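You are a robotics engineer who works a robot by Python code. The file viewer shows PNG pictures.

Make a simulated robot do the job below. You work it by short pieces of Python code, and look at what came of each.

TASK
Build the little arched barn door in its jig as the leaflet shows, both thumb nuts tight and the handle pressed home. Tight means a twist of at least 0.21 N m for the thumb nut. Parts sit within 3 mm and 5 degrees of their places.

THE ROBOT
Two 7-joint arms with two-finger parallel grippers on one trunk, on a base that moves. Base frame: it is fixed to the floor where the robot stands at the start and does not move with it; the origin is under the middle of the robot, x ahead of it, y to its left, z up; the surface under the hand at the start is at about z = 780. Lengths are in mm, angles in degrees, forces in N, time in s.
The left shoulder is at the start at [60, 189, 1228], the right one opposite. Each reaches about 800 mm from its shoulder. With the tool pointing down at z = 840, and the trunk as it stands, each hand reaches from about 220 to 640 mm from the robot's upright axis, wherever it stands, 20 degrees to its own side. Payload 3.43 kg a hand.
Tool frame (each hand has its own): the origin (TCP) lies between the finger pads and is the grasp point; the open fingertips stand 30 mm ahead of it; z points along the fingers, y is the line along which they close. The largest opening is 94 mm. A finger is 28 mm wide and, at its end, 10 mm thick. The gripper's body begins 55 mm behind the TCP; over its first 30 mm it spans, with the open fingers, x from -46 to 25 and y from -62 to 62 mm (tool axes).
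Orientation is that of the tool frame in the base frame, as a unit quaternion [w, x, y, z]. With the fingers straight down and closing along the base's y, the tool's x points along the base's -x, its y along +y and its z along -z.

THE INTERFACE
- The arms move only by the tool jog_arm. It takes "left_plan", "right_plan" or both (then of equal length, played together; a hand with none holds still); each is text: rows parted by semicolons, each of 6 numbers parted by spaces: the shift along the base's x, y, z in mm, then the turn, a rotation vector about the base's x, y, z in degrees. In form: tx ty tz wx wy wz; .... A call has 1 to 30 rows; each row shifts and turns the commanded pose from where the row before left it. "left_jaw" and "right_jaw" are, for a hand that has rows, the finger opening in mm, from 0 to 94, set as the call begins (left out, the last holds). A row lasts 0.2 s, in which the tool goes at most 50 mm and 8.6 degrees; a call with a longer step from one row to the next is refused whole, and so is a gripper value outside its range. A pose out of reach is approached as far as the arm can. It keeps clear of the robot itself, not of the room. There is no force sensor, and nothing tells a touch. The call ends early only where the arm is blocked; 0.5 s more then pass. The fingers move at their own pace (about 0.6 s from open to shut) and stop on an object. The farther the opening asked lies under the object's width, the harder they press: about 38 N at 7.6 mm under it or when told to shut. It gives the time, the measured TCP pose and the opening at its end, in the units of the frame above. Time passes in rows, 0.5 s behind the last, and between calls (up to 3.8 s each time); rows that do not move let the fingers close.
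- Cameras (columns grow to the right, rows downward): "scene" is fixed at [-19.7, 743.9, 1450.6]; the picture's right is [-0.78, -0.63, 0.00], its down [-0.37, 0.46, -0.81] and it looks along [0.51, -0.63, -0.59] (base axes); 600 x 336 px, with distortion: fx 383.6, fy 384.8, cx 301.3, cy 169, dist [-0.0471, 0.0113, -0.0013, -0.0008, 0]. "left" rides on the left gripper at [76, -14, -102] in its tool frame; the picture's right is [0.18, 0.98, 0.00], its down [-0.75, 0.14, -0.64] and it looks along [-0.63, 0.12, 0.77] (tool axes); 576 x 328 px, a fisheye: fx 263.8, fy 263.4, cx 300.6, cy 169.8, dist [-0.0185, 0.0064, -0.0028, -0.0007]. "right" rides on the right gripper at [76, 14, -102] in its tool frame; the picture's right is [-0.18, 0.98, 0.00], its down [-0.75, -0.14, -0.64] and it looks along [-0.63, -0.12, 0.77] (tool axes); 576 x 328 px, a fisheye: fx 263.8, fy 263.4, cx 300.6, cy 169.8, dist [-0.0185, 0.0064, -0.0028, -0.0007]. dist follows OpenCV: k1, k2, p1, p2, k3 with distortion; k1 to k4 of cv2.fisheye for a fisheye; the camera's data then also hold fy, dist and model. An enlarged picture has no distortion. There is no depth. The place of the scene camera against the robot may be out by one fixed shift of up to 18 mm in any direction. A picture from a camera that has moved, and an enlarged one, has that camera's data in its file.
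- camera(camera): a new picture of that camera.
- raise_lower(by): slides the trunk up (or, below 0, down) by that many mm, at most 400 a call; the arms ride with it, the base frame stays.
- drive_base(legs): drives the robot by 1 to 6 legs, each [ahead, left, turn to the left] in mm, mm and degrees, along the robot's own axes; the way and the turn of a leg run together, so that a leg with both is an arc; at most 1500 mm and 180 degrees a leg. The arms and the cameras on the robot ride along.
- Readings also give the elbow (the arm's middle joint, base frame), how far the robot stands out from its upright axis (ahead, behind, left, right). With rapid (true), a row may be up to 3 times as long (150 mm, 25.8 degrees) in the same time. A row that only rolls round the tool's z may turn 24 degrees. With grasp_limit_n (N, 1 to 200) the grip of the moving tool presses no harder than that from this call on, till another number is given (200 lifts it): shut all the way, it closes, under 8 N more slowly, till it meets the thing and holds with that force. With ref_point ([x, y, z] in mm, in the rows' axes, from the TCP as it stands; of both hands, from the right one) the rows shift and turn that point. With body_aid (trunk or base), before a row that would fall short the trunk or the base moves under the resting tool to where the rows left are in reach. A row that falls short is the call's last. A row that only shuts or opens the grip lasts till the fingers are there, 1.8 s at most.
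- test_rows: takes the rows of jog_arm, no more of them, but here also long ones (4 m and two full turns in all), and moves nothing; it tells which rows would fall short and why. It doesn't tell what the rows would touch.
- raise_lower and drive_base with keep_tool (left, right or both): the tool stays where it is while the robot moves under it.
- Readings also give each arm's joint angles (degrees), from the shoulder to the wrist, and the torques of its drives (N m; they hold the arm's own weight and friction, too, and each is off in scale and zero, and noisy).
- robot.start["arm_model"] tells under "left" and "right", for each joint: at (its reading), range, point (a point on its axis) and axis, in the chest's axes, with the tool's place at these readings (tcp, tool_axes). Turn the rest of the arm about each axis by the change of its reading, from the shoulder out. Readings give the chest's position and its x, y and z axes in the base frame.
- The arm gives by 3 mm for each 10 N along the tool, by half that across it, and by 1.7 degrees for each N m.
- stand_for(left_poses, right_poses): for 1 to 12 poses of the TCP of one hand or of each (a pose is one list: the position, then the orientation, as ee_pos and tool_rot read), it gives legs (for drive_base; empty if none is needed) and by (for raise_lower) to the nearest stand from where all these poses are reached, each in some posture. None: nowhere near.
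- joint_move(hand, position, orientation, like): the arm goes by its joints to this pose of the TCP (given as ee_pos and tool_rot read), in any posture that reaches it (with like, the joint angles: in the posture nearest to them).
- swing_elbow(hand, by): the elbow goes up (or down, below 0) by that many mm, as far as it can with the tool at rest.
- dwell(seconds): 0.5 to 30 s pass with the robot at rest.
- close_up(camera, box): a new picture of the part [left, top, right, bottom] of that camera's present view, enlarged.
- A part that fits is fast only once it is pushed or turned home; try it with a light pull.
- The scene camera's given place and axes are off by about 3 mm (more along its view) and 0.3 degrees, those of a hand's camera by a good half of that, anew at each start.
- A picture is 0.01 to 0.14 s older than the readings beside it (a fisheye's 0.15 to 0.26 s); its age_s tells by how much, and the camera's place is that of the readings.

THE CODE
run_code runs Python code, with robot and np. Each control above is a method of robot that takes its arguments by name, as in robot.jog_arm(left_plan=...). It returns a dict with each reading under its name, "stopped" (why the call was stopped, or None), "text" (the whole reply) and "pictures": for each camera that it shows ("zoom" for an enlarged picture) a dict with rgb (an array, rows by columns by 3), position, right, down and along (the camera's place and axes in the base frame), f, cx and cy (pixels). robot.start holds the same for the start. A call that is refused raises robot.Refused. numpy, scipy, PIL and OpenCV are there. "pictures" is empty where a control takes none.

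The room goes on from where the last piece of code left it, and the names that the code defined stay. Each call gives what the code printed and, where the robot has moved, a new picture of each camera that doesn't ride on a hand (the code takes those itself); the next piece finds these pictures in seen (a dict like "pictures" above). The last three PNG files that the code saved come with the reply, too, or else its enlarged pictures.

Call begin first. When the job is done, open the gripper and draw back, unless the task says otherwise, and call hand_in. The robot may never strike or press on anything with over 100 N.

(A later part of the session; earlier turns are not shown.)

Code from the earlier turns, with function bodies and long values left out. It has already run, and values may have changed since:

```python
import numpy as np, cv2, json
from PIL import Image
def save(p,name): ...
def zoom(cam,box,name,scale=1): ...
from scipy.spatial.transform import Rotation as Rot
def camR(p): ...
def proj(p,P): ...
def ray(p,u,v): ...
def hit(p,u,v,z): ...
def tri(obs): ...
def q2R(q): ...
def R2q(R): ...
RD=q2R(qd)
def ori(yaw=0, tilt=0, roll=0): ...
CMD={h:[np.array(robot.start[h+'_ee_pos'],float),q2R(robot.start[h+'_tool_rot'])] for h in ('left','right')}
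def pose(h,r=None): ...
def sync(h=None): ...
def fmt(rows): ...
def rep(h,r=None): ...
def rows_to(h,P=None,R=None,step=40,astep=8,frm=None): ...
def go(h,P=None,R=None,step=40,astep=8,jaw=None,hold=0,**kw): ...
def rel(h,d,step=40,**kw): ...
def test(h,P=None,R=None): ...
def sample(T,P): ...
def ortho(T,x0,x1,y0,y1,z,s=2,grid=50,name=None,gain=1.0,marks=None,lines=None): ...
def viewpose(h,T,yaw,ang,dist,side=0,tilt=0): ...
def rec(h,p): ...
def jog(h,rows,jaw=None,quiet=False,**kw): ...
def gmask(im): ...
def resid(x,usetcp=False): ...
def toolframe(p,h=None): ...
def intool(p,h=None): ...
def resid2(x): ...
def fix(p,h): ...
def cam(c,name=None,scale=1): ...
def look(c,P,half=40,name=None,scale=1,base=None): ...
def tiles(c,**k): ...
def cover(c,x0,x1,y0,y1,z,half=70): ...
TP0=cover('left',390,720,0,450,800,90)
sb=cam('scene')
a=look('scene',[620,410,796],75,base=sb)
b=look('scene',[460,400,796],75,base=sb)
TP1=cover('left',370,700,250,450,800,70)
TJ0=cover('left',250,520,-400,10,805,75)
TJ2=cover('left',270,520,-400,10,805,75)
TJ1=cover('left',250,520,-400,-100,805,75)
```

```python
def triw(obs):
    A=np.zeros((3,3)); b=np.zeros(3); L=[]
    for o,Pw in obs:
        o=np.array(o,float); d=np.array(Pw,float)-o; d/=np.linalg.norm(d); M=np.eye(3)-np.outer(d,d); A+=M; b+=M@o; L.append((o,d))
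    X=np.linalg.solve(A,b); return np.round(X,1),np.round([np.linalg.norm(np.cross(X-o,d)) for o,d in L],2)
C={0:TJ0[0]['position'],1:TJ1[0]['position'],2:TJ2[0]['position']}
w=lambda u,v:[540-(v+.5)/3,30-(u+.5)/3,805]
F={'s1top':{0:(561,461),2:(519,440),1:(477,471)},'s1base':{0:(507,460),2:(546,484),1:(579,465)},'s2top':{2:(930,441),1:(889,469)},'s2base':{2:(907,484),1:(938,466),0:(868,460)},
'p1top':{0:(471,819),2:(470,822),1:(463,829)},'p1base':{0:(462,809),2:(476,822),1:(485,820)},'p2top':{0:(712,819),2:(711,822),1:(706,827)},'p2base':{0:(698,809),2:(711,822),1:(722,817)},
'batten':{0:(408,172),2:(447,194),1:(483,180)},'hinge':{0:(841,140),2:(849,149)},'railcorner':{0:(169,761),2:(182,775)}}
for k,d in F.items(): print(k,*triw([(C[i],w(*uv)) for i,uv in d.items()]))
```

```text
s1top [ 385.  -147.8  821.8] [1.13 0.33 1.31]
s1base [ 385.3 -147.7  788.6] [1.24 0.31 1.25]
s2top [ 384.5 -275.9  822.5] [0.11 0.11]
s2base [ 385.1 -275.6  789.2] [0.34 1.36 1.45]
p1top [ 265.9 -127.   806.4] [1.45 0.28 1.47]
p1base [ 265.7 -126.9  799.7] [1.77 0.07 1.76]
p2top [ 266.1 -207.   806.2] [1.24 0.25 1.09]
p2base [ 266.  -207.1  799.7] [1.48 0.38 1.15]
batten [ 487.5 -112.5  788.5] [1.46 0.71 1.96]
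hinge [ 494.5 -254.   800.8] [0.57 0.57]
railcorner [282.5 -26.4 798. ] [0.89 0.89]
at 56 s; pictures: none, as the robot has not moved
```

```python
go('left',[400,-100,960],ori(0)); go('left',[400,170,940],ori(0))
sb=cam('scene')
a=look('scene',[282,205,790],50,base=sb); b=look('scene',[282,90,790],55,base=sb)
Image.fromarray(np.vstack([a['rgb'],b['rgb']])).resize((1200,1344),Image.LANCZOS).save('a.png')
a=look('scene',[282,370,790],50,base=sb); b=look('scene',[650,40,800],65,base=sb)
Image.fromarray(np.vstack([a['rgb'],b['rgb']])).resize((1200,1344),Image.LANCZOS).save('b.png')
go('left',[300,150,900],ori(0),hold=3)
TW0=cover('left',250,320,50,250,795,50)
ortho(TW0,235,330,40,260,795,s=6,grid=10,name='c.png'); print(TW0[0]['position'])
```

```text
left t=59.5 pos [ 400.8 -102.7  958.3] ypr [ 0.23 -0.11 -0.11] err [ 0.8 -2.7 -1.7] rot err [-0.11 -0.11  0.23] open 93.6 stopped None
left t=61.4 pos [402.5 169.3 938.7] ypr [ 0.34 -0.11 -0.23] err [ 2.5 -0.7 -1.3] rot err [-0.23 -0.11  0.34] open 93.6 stopped None
left t=62.7 pos [302.6 148.  900.8] ypr [ 0.23 -0.11 -0.  ] err [ 2.6 -2.   0.8] rot err [ 0.   -0.11  0.23] open 93.6 stopped None
[225.08138833 134.59494791 999.71695875]
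at 63 s; pictures: scene, a.png, b.png, c.png
```

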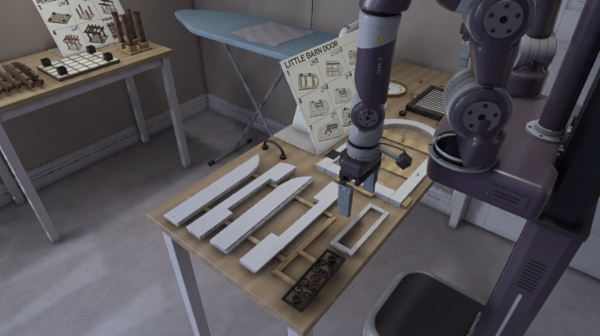

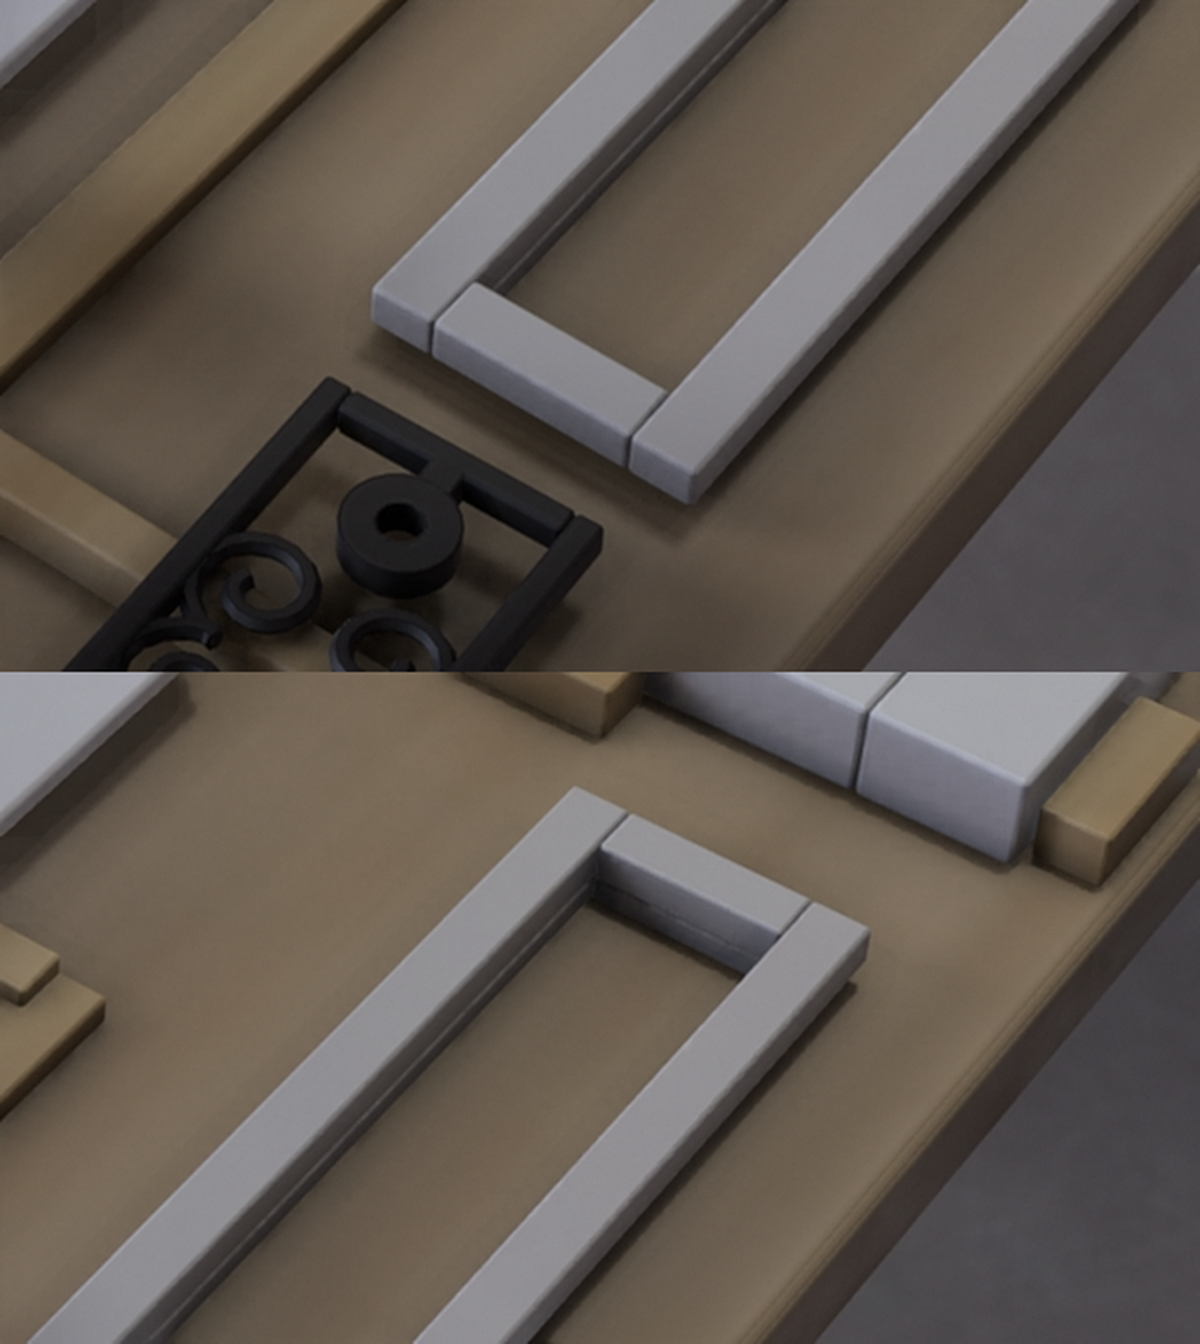

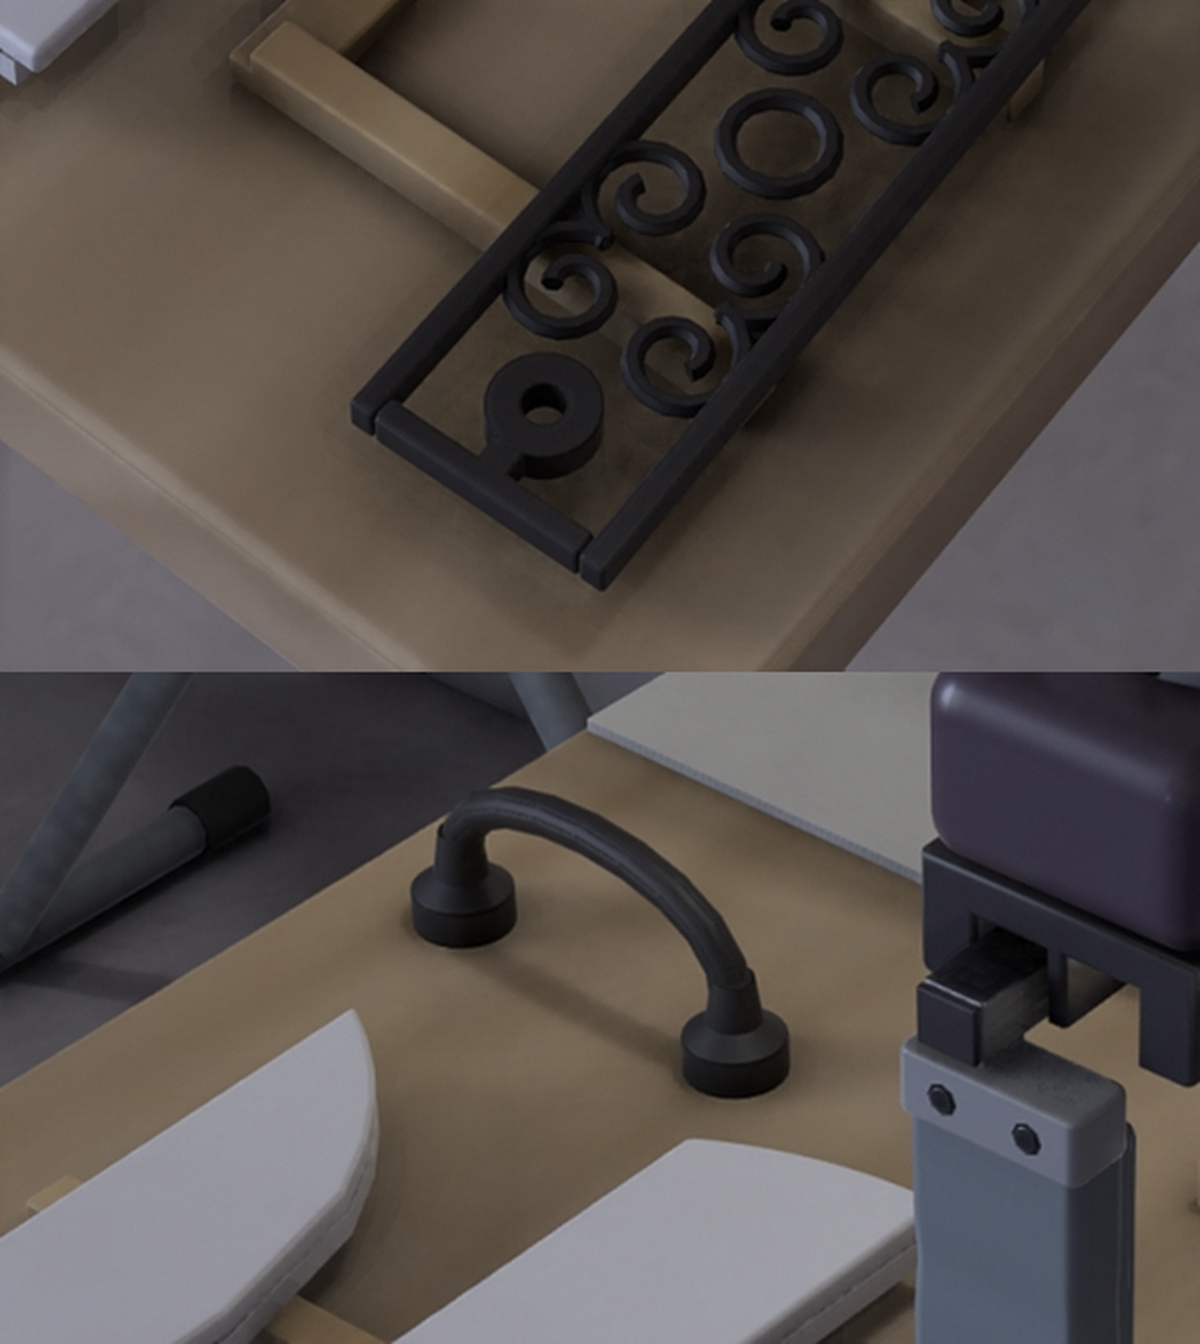

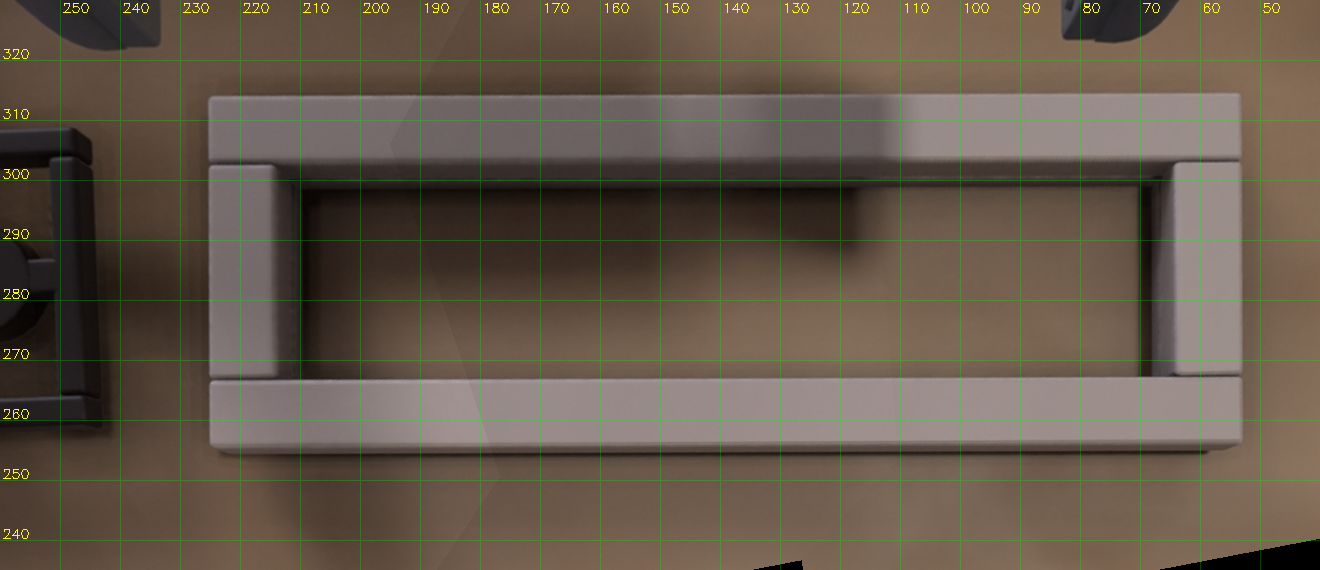

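```python
def prof(T,a,b,z,w=6,n=25,ds=0.05):
    a=np.array(a,float); b=np.array(b,float); t=(b-a)/np.linalg.norm(b-a); nn=np.array([-t[1],t[0]])
    o=np.arange(-w,w+1e-6,ds); L=np.linspace(0,1,n)
    P=a+L[:,None,None]*(b-a)+o[None,:,None]*nn; P=np.concatenate([P,np.full(P.shape[:-1]+(1,),z)],-1)
    return sample(T,P).astype(np.float32),P,o
def edge(T,a,b,z,w=3,pol=0,n=25,ch='lum',show=False):
    # pol=+1: brighter on the left of a->b (left = +90deg about z), -1: darker
    im,P,o=prof(T,a,b,z,w,n)
    g=np.log(im.mean(-1)+8) if ch=='lum' else np.log(im[...,2]+8)-np.log(im[...,0]+8)
    from scipy.ndimage import gaussian_filter1d
    d=gaussian_filter1d(g,5,axis=1,order=1); d=np.abs(d) if pol==0 else d*pol
    k=d.argmax(1); Q=P[np.arange(n),k,:2]; keep=np.ones(n,bool)
    for it in range(4):
        c=Q[keep].mean(0); t=np.linalg.svd(Q[keep]-c)[2][0]; r=(Q-c)@np.array([-t[1],t[0]]); keep=np.abs(r)<=max(0.12,2*np.median(np.abs(r)))
    if t@(np.array(b)-np.array(a))<0: t=-t
    return c,t,float(np.std(r[keep]))
def xedge(T,x,y0,y1,z,w=3,pol=0,x1=None,at=None,**k):
    # edge running along y; pol=+1: brighter at larger x. returns x at y=at, yaw(deg), rms
    ya,yb=max(y0,y1),min(y0,y1); xa,xb=(x,x if x1 is None else x1) if y0>y1 else (x if x1 is None else x1,x)
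    c,t,s=edge(T,[xa,ya],[xb,yb],z,w,pol,**k); at=(y0+y1)/2 if at is None else at
    return round(c[0]+t[0]/t[1]*(at-c[1]),2),round(np.degrees(np.arctan2(t[0],-t[1])),2),round(s,2)
def yedge(T,y,x0,x1,z,w=3,pol=0,at=None,**k):
    # edge running along x; pol=+1: brighter at larger y
    c,t,s=edge(T,[min(x0,x1),y],[max(x0,x1),y],z,w,pol,**k); at=(x0+x1)/2 if at is None else at
    return round(c[1]+t[1]/t[0]*(at-c[0]),2),round(np.degrees(np.arctan2(t[1],t[0])),2),round(s,2)
for z in (800,):
  for nm,T in (('TP0',TP0),('TP1',TP1)):
    print(nm,z)
    print(' C far',xedge(T,531,395,260,z,3,-1,x1=535.5,at=330),'C near top',xedge(T,482,395,260,z,2,1,x1=486,at=330),'C end',yedge(T,399.5,486,526,z,3,-1))
    print(' D far',xedge(T,437,390,300,z,3,-1,at=340),'D near',xedge(T,387,390,345,z,3,1,at=370),'D end',yedge(T,397,392,432,z,3,-1),'notch',yedge(T,293,420,434,z,3,1))
    print(' B end',yedge(T,408,562,590,z,3,-1),'A far',xedge(T,686,350,270,z,3,-1,x1=688,at=300))
T=TP0; z=800
print('C far',xedge(T,531,395,160,z,3,-1,x1=538.5,at=240),'C near',xedge(T,482,395,80,z,2,1,x1=491.5,at=240))
print('A far',xedge(T,686,380,130,z,3,-1,x1=690,at=250),'A near',xedge(T,636.5,350,175,z,1.5,1,x1=639,at=250))
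print('B far',xedge(T,608,350,140,z,3,-1,at=225),'B notch',xedge(T,579,300,150,z,1.5,1,at=225),'B near',xedge(T,558,400,310,z,1.5,1),xedge(T,558,140,65,z,1.5,1),'notch ends',yedge(T,305,562,576,z,2,1),yedge(T,143.5,562,576,z,2,-1))
print('D far',xedge(T,437,390,300,z,3,-1),xedge(T,438.5,130,55,z,3,-1),'D notch',xedge(T,416.5,285,145,z,2,-1,at=215),'D near',xedge(T,387,390,275,z,3,1),'notch ends',yedge(T,294,420,434,z,2,1),yedge(T,135,420,434,z,2,-1))
```

```text
TP0 800
 C far (np.float64(533.34), np.float64(1.8), 0.04) C near top (np.float64(483.31), np.float64(1.93), 0.03) C end (np.float64(400.23), np.float64(2.08), 0.02)
 D far (np.float64(437.2), np.float64(0.47), 0.03) D near (np.float64(385.89), np.float64(-1.12), 0.27) D end (np.float64(397.73), np.float64(0.57), 0.03) notch (np.float64(292.52), np.float64(18.17), 0.72)
 B end (np.float64(408.9), np.float64(0.39), 0.02) A far (np.float64(687.73), np.float64(0.94), 0.05)
TP1 800
 C far (np.float64(533.88), np.float64(1.99), 0.03) C near top (np.float64(483.87), np.float64(1.92), 0.03) C end (np.float64(401.17), np.float64(1.87), 0.02)
 D far (np.float64(438.8), np.float64(0.44), 0.03) D near (np.float64(386.05), np.float64(0.34), 0.03) D end (np.float64(399.1), np.float64(0.43), 0.02) notch (np.float64(292.33), np.float64(0.8), 0.04)
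 B end (np.float64(409.19), np.float64(0.23), 0.02) A far (np.float64(688.61), np.float64(1.35), 0.03)
C far (np.float64(536.17), np.float64(1.81), 0.04) C near (np.float64(486.27), np.float64(1.87), 0.03)
A far (np.float64(688.46), np.float64(0.88), 0.07) A near (np.float64(638.04), np.float64(0.25), 0.26)
B far (np.float64(608.61), np.float64(0.01), 0.03) B notch (np.float64(578.98), np.float64(0.09), 0.04) B near (np.float64(558.4), np.float64(0.04), 0.06) (np.float64(557.41), np.float64(0.05), 0.04) notch ends (np.float64(305.23), np.float64(-0.09), 0.04) (np.float64(144.94), np.float64(-2.01), 0.05)
D far (np.float64(437.16), np.float64(0.47), 0.03) (np.float64(439.01), np.float64(0.41), 0.03) D notch (np.float64(416.84), np.float64(0.42), 0.03) D near (np.float64(385.83), np.float64(0.5), 0.02) notch ends (np.float64(293.71), np.float64(1.04), 0.05) (np.float64(136.47), np.float64(0.42), 0.02)
at 63 s; pictures: none, as the robot has not moved
```

```python
def shiftcmd(h,dp=(0,0,0),dw=(0,0,0)):
    CMD[h][0]=CMD[h][0]+np.array(dp,float); CMD[h][1]=Rot.from_rotvec(dw,degrees=True)*CMD[h][1]
shiftcmd('left',(1.4,-1.7,-0.4),(-0.15,-0.1,0.28))
def campose(h,p=None):
    p=p or cam(h); e=(Rot.from_matrix(p['Rt'])*RD.inv()).as_euler('ZYX',degrees=True)
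    print('  cam-derived tcp',np.round(p['O'],1),'ypr',np.round(e,2),'err',np.round(p['O']-CMD[h][0],1),np.round((Rot.from_matrix(p['Rt'])*CMD[h][1].inv()).as_rotvec(degrees=True),2)); return p
np.set_printoptions(suppress=True,linewidth=170)
go('left',[508,244,900],ori(-88.12),jaw=76)
go('left',[508,244,845],hold=3); campose('left')
T=cover('left',465,550,170,310,800,45)
ortho(T,450,570,150,330,800,s=6,grid=10,name='a.png')
f=lambda t:tuple(float(a) for a in t)
print('far',f(xedge(T,534,305,265,800,3,-1,x1=535.4,at=244)),'top near',f(xedge(T,484,305,265,800,2,1,x1=485.4,at=244)))
```

```text
left t=65.6 pos [509.2 243.6 899.3] ypr [-88.38   0.08  -0.08] err [ 1.2 -0.4 -0.7] rot err [ 0.08  0.08 -0.26] open 75.9 stopped None
left t=66.7 pos [507.3 242.9 844.8] ypr [-88.22   0.08  -0.08] err [-0.7 -1.1 -0.2] rot err [ 0.08  0.08 -0.1 ] open 75.9 stopped None
  cam-derived tcp [506.8 243.6 843.6] ypr [-88.28   0.16  -0.  ] err [-1.2 -0.4 -1.4] [ 0.16  0.01 -0.16]
far (536.01, 1.88, 0.01) top near (486.39, 1.87, 0.02)
at 67 s; pictures: scene, a.png
```

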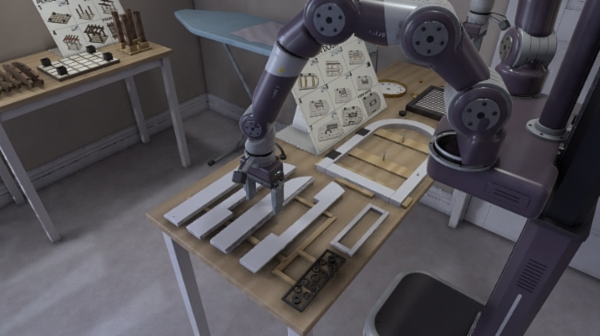

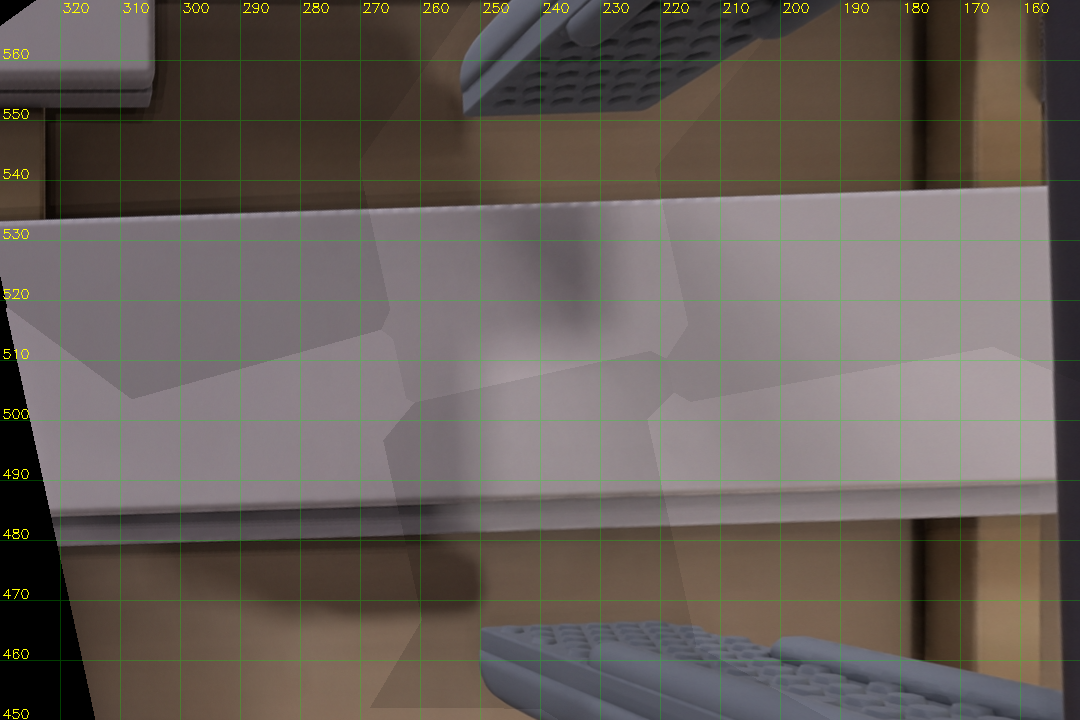

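```python
go('left',[509.3,244.5,818.5],ori(-88.0),step=15,hold=2); campose('left')
r=jog('left',[[0]*6]*5,jaw=44); pC=campose('left')
rel('left',[0,0,45],step=12,hold=2); pC2=campose('left')
T=cover('left',470,550,170,310,845,45)
ortho(T,450,570,150,330,845,s=6,grid=10,name='a.png')
print('far',f(xedge(T,534,305,265,845,3,-1,x1=535.4,at=244)),'top near',f(xedge(T,484,305,265,845,2,1,x1=485.4,at=244)))
```

```text
left t=67.5 pos [508.2 243.1 817.7] ypr [-88.22   0.08  -0.08] err [-1.1 -1.4 -0.8] rot err [ 0.08  0.08 -0.22] open 75.9 stopped None
  cam-derived tcp [507.8 243.8 818.9] ypr [-88.2    0.12  -0.01] err [-1.5 -0.7  0.4] [ 0.12  0.01 -0.2 ]
left t=69.7 pos [508.3 244.  818.5] ypr [-88.22   0.24  -0.08] err [-1.  -0.5  0. ] rot err [ 0.24  0.09 -0.22] open 54.8 stopped None
  cam-derived tcp [507.1 243.7 819.2] ypr [-88.28   0.1   -0.04] err [-2.2 -0.8  0.7] [ 0.1   0.04 -0.28]
left t=71.0 pos [508.5 245.8 864.1] ypr [-88.22   0.24  -0.08] err [-0.8  1.3  0.6] rot err [ 0.24  0.09 -0.22] open 54.8 stopped None
  cam-derived tcp [507.8 244.5 864. ] ypr [-88.23   0.21  -0.08] err [-1.5  0.   0.5] [ 0.21  0.09 -0.23]
far (535.98, 1.94, 0.02) top near (485.19, 1.9, 0.02)
at 71 s; pictures: scene, a.png
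```

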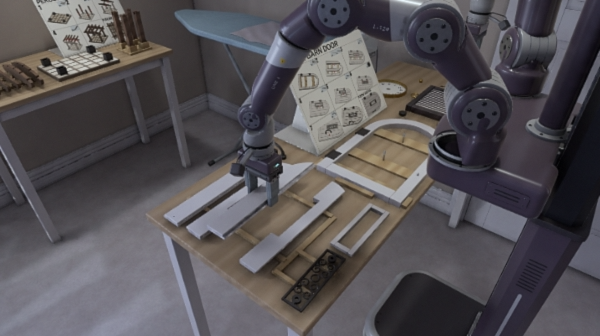

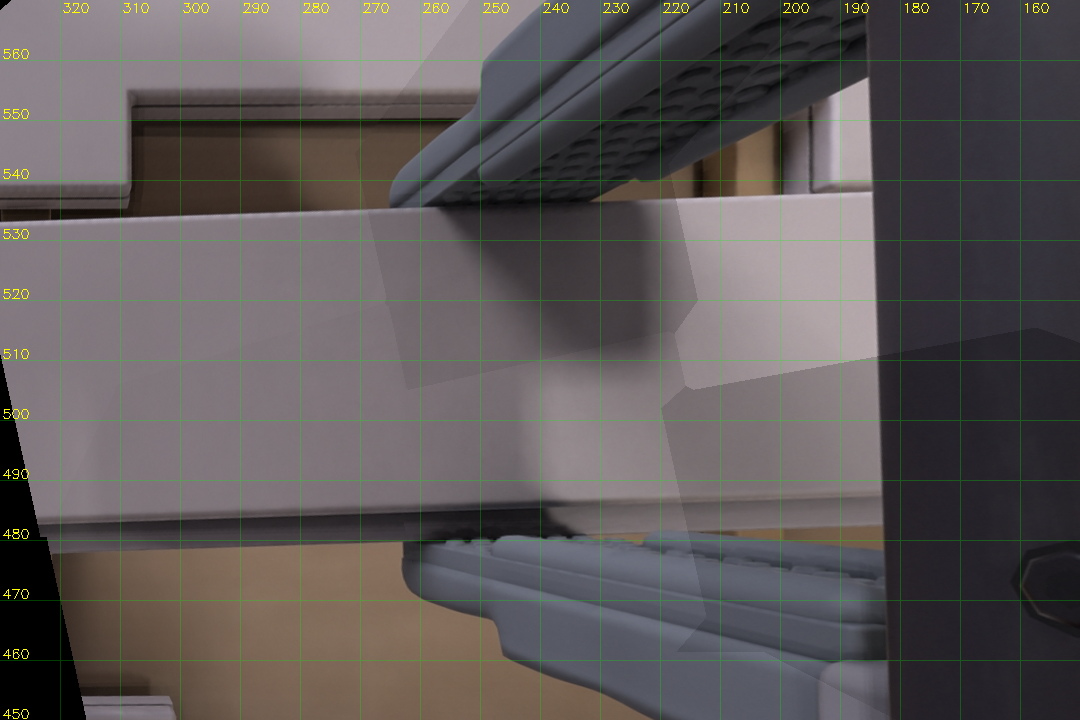

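```python
f=lambda t:tuple(float(a) for a in t)
for nm,T in (('TJ0',TJ0),('TJ2',TJ2)):
    print(nm,'far outer',f(xedge(T,519.5,-95,-200,799.5,3,-1)),'near outer',f(xedge(T,251.5,-40,-140,799.5,3,1)))
shiftcmd('left',(-1.0,-0.4,0),(0,0,-0.2))
go('left',[445,230,875],ori(-90.15),step=25)
go('left',[443,-184,872],step=30,hold=2)
go('left',[443,-184,842],step=15,hold=3); campose('left')
T=cover('left',400,510,-250,-110,800,45)
ortho(T,370,530,-270,-90,800,s=6,grid=10,name='a.png')
sb=cam('scene'); look('scene',[440,-40,805],60,'b.png',2,base=sb);
```

```text
TJ0 far outer (521.14, 0.31, 0.03) near outer (252.26, 0.04, 0.02)
TJ2 far outer (520.65, -0.08, 0.04) near outer (249.83, 0.39, 0.03)
left t=72.1 pos [445.3 231.4 876.6] ypr [-90.    -0.08  -0.08] err [0.3 1.4 1.6] rot err [-0.08  0.08  0.15] open 54.8 stopped None
left t=75.4 pos [ 444.1 -183.5  870.6] ypr [-90.    -0.08  -0.08] err [ 1.1  0.5 -1.4] rot err [-0.08  0.08  0.15] open 54.8 stopped None
left t=76.5 pos [ 443.6 -182.2  841.2] ypr [-90.    -0.08  -0.08] err [ 0.6  1.8 -0.8] rot err [-0.08  0.08  0.15] open 54.8 stopped None
  cam-derived tcp [ 441.9 -183.2  841.8] ypr [-90.26   0.11  -0.18] err [-1.1  0.8 -0.2] [ 0.11  0.18 -0.11]
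at 77 s; pictures: scene, a.png, b.png
```

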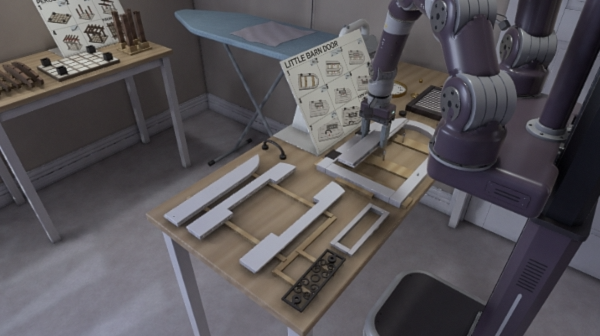

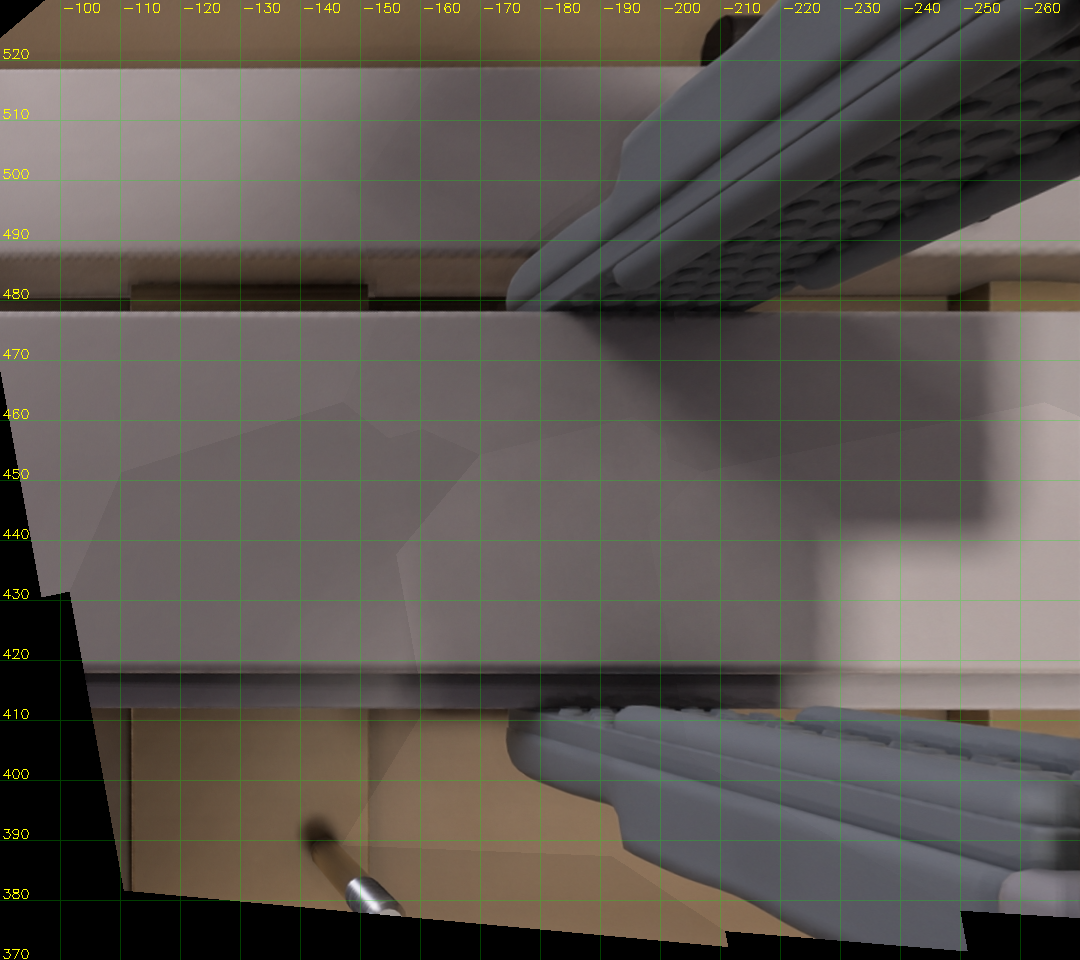

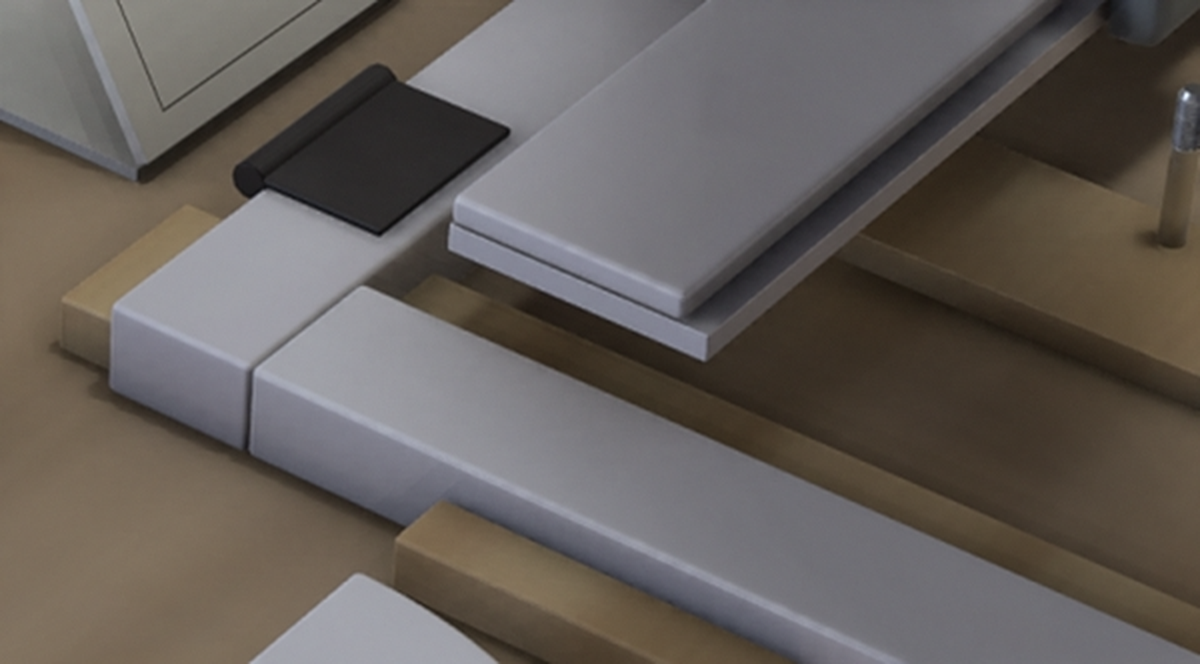

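```python
go('left',[443,-187,819],step=6,hold=3); campose('left')
sb=cam('scene'); look('scene',[440,-35,800],50,'b.png',2,base=sb);
T=cover('left',400,510,-250,-110,800,45)
ortho(T,370,530,-270,-90,800,s=6,grid=10,name='a.png');
```

```text
left t=78.6 pos [ 444.1 -187.4  818.2] ypr [-90.    -0.08  -0.08] err [ 1.1 -0.4 -0.8] rot err [-0.08  0.08  0.15] open 54.8 stopped None
  cam-derived tcp [ 442.8 -187.1  818.6] ypr [-90.19   0.04  -0.21] err [-0.2 -0.1 -0.4] [ 0.04  0.21 -0.04]
at 79 s; pictures: scene, b.png, a.png
```

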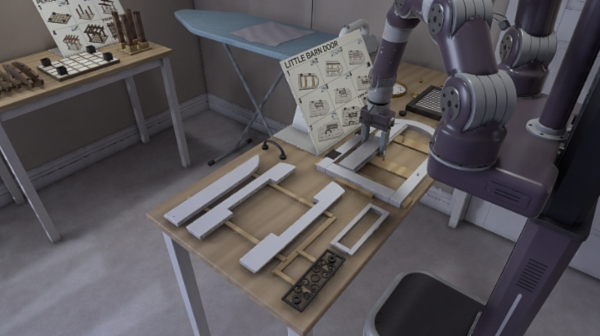

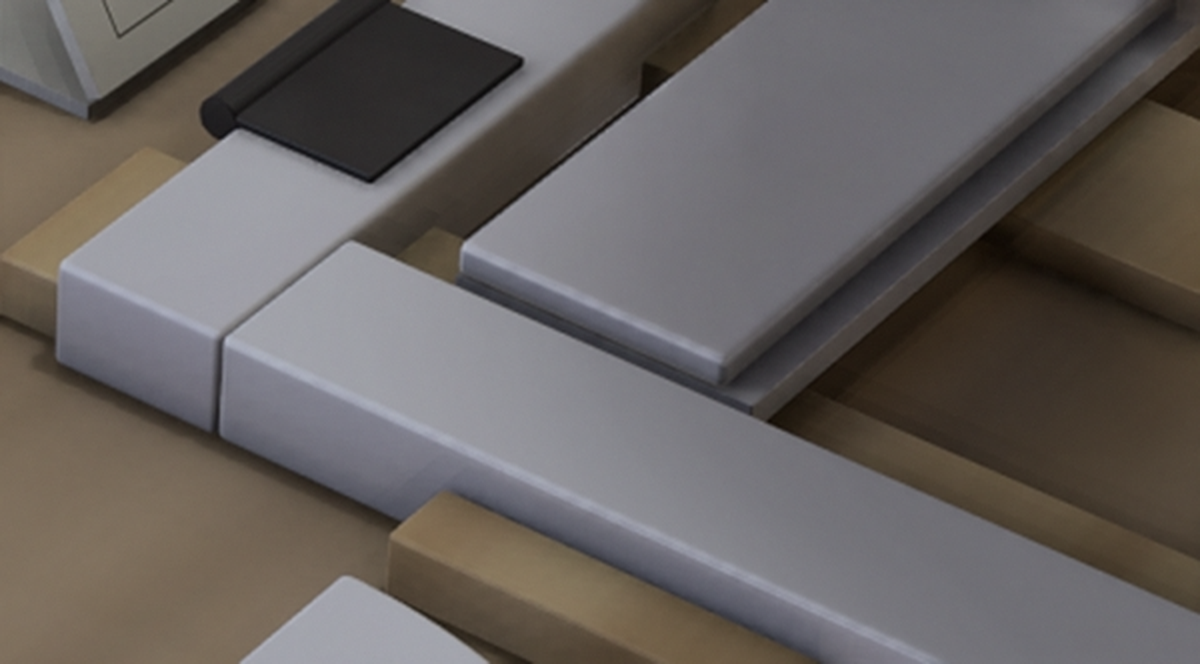

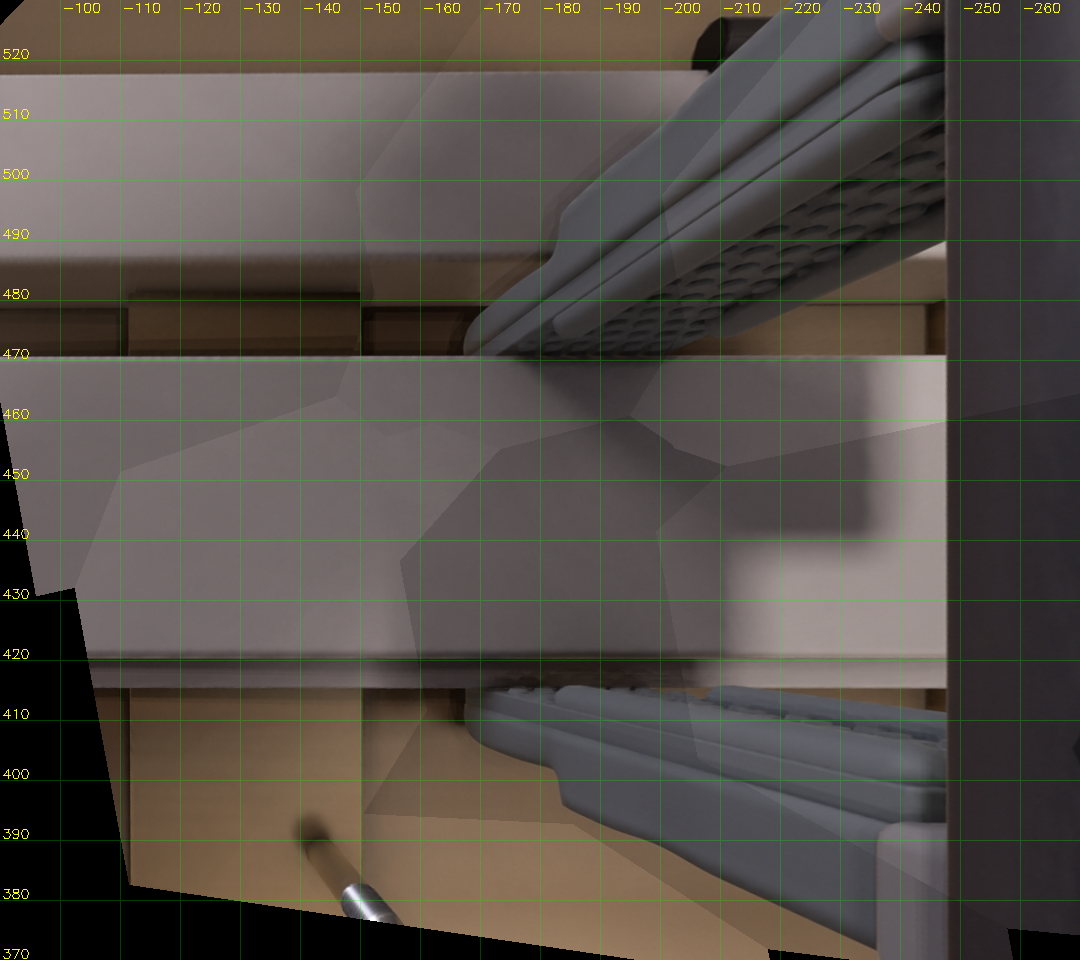

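```python
go('left',[444,-183,817.5],step=3,hold=3); campose('left')
sb=cam('scene'); v=look('scene',[440,-35,800],50,'b.png',2,base=sb);
ortho(v,400,530,-90,20,800,s=8,grid=10,name='a.png');
```

```text
left t=79.7 pos [ 444.5 -183.4  816.8] ypr [-90.    -0.08  -0.08] err [ 0.5 -0.4 -0.7] rot err [-0.08  0.08  0.15] open 54.8 stopped None
  cam-derived tcp [ 444.5 -183.5  817.1] ypr [-90.23   0.16  -0.15] err [ 0.5 -0.5 -0.4] [ 0.16  0.15 -0.08]
at 80 s; pictures: scene, b.png, a.png
```

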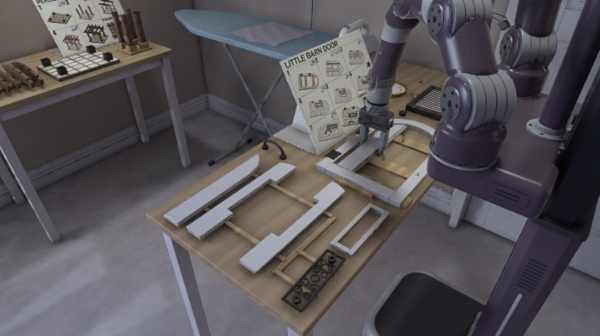

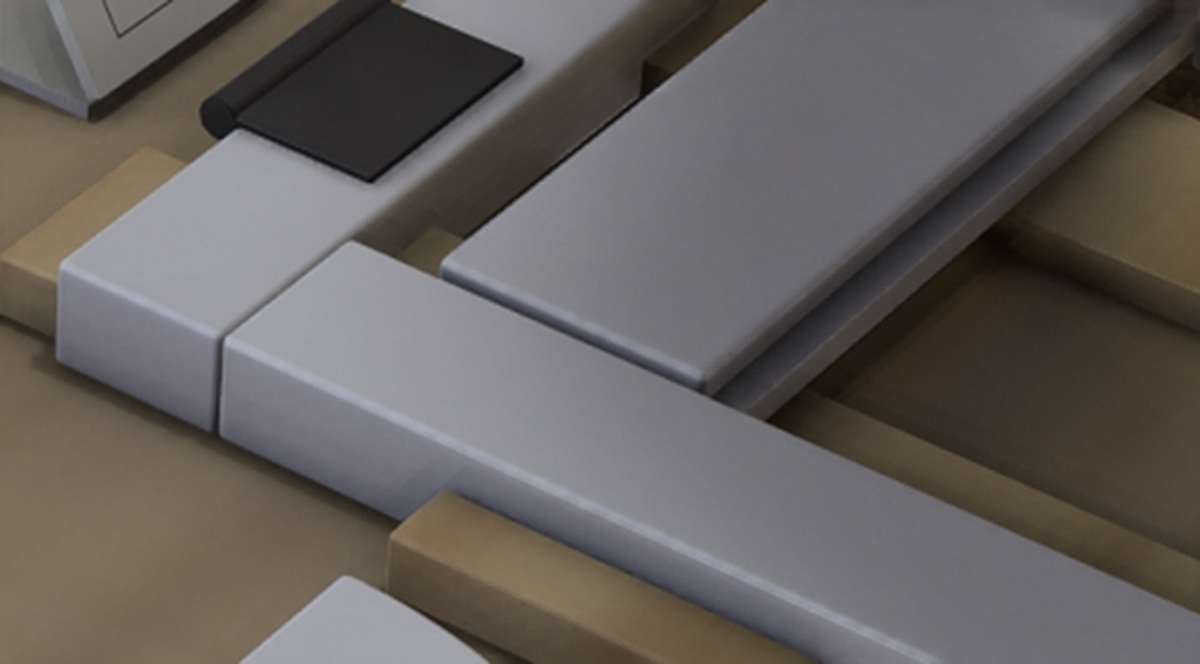

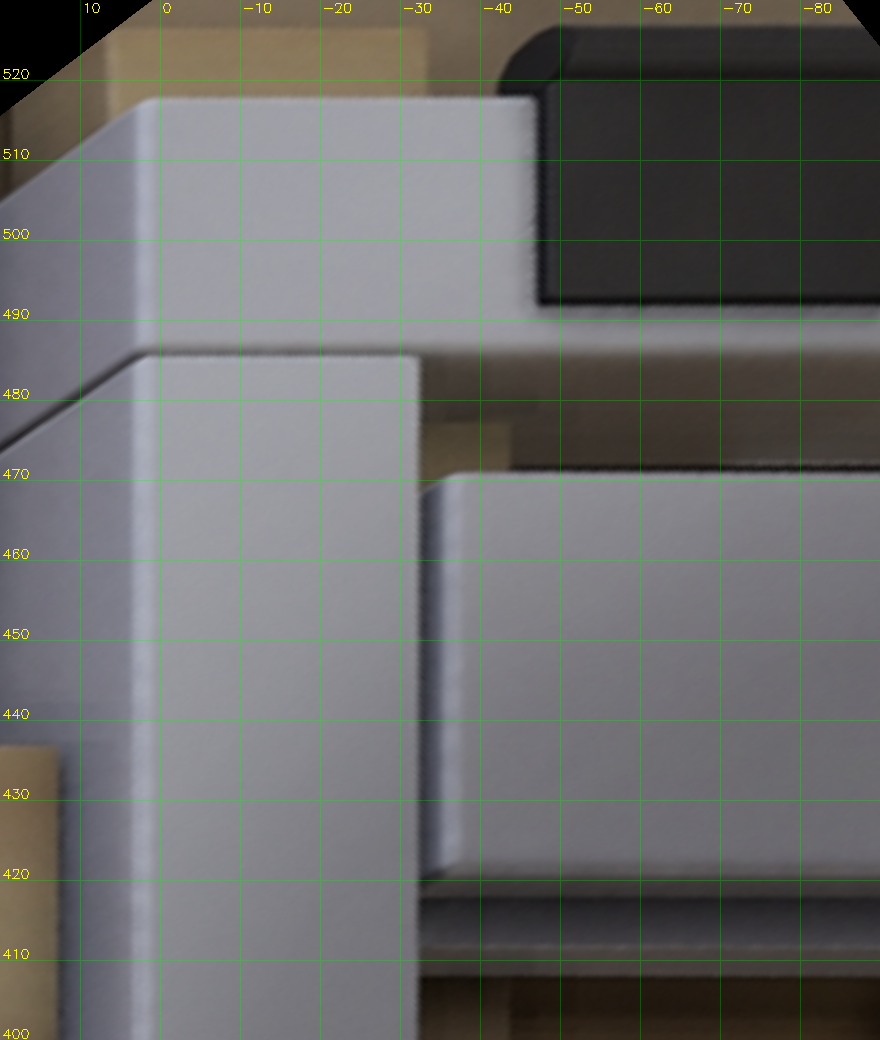

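```python
go('left',[444,-181.3,816.5],step=3,hold=2)
jog('left',[[0]*6]*3,jaw=62)
rel('left',[0,0,45],step=12,hold=1)
go('left',[396,-195,862],jaw=0,hold=4); campose('left')
T=cover('left',360,510,-260,-120,800,45)
ortho(T,350,530,-280,-100,800,s=5,grid=10,name='a.png');
sb=cam('scene'); v=look('scene',[440,-35,800],50,base=sb);
ortho(v,400,530,-90,20,800,s=8,grid=10,name='b.png');
```

```text
left t=80.4 pos [ 445.5 -182.3  817. ] ypr [-90.    -0.08  -0.08] err [ 1.5 -1.   0.5] rot err [-0.08  0.08  0.15] open 54.8 stopped None
left t=81.4 pos [ 445.4 -182.5  816.5] ypr [-90.     0.    -0.16] err [ 1.4 -1.2  0. ] rot err [0.   0.16 0.15] open 61.7 stopped None
left t=82.7 pos [ 444.6 -181.8  860.6] ypr [-90.     0.    -0.16] err [ 0.6 -0.5 -0.9] rot err [0.   0.16 0.15] open 61.7 stopped None
left t=84.0 pos [ 397.3 -196.8  861.3] ypr [-90.16   0.24  -0.24] err [ 1.3 -1.8 -0.7] rot err [ 0.24  0.24 -0.01] open 0.1 stopped None
  cam-derived tcp [ 395.3 -197.1  861.4] ypr [-90.23   0.24  -0.27] err [-0.7 -2.1 -0.6] [ 0.24  0.27 -0.08]
at 84 s; pictures: scene, a.png, b.png
```

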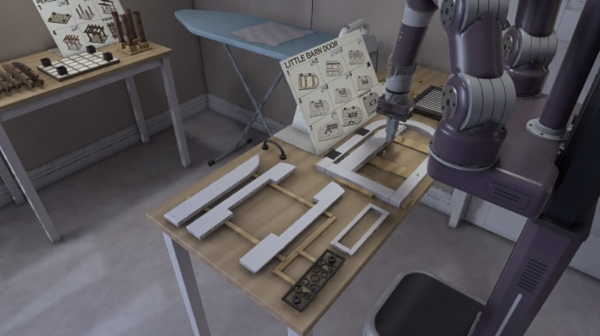

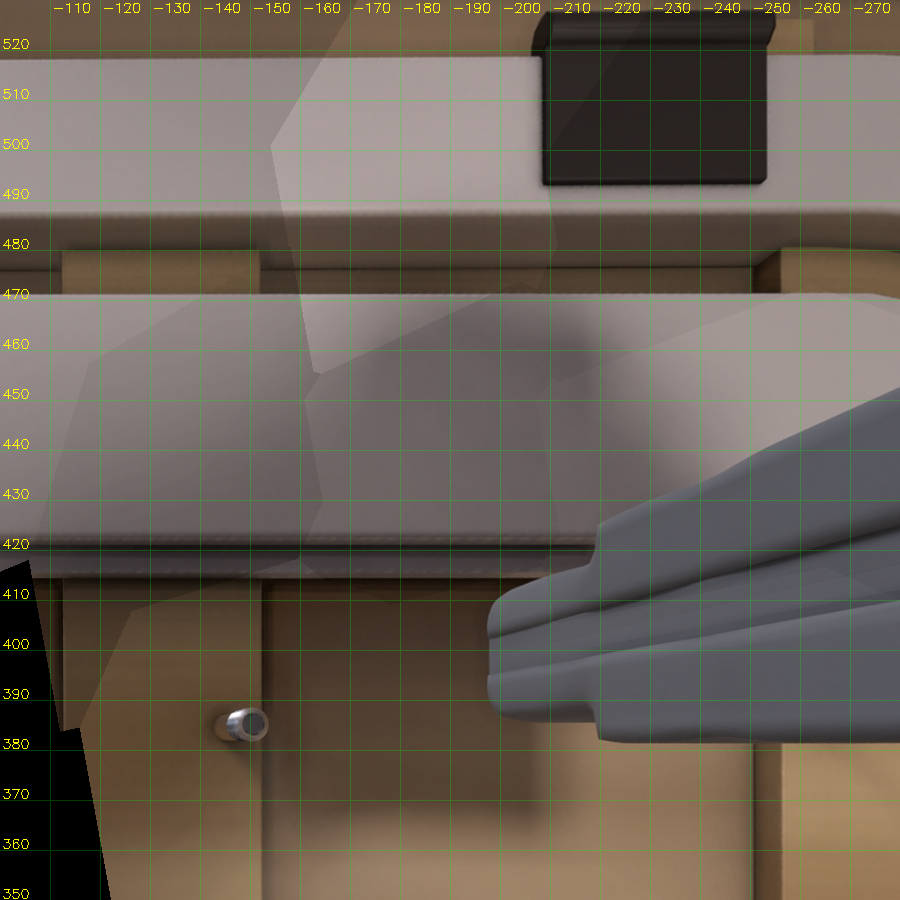

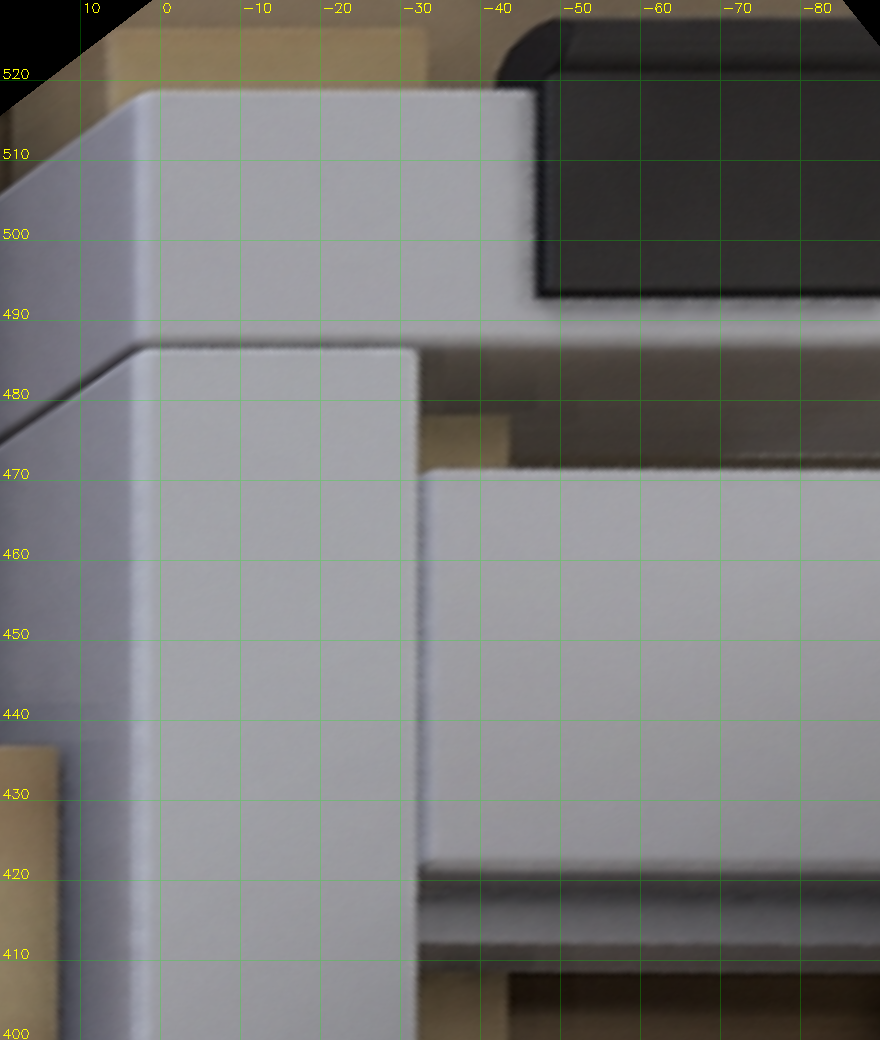

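```python
go('left',[398,-184,816],step=12,hold=1)
go('left',[418,-184,816],step=3,hold=2); campose('left')
def gapview(name='a.png'):
    T=cover('left',360,510,-240,-110,800,45)
    ortho(T,370,530,-260,-90,800,s=6,grid=10,name=name); return T
T=gapview()
sb=cam('scene'); v=look('scene',[440,-35,800],50,base=sb);
ortho(v,400,530,-90,20,800,s=8,grid=10,name='b.png');
```

```text
left t=85.4 pos [ 398.7 -184.   814.4] ypr [-90.16   0.16  -0.32] err [ 0.7  0.  -1.6] rot err [ 0.16  0.32 -0.01] open 0.1 stopped None
left t=87.3 pos [ 418.9 -183.7  812.9] ypr [-90.16   0.16  -0.32] err [ 0.9  0.3 -3.1] rot err [ 0.16  0.32 -0.01] open 0.1 stopped None
  cam-derived tcp [ 419.2 -183.9  814.2] ypr [-90.29   0.29  -0.25] err [ 1.2  0.1 -1.8] [ 0.29  0.25 -0.14]
at 87 s; pictures: scene, a.png, b.png
```

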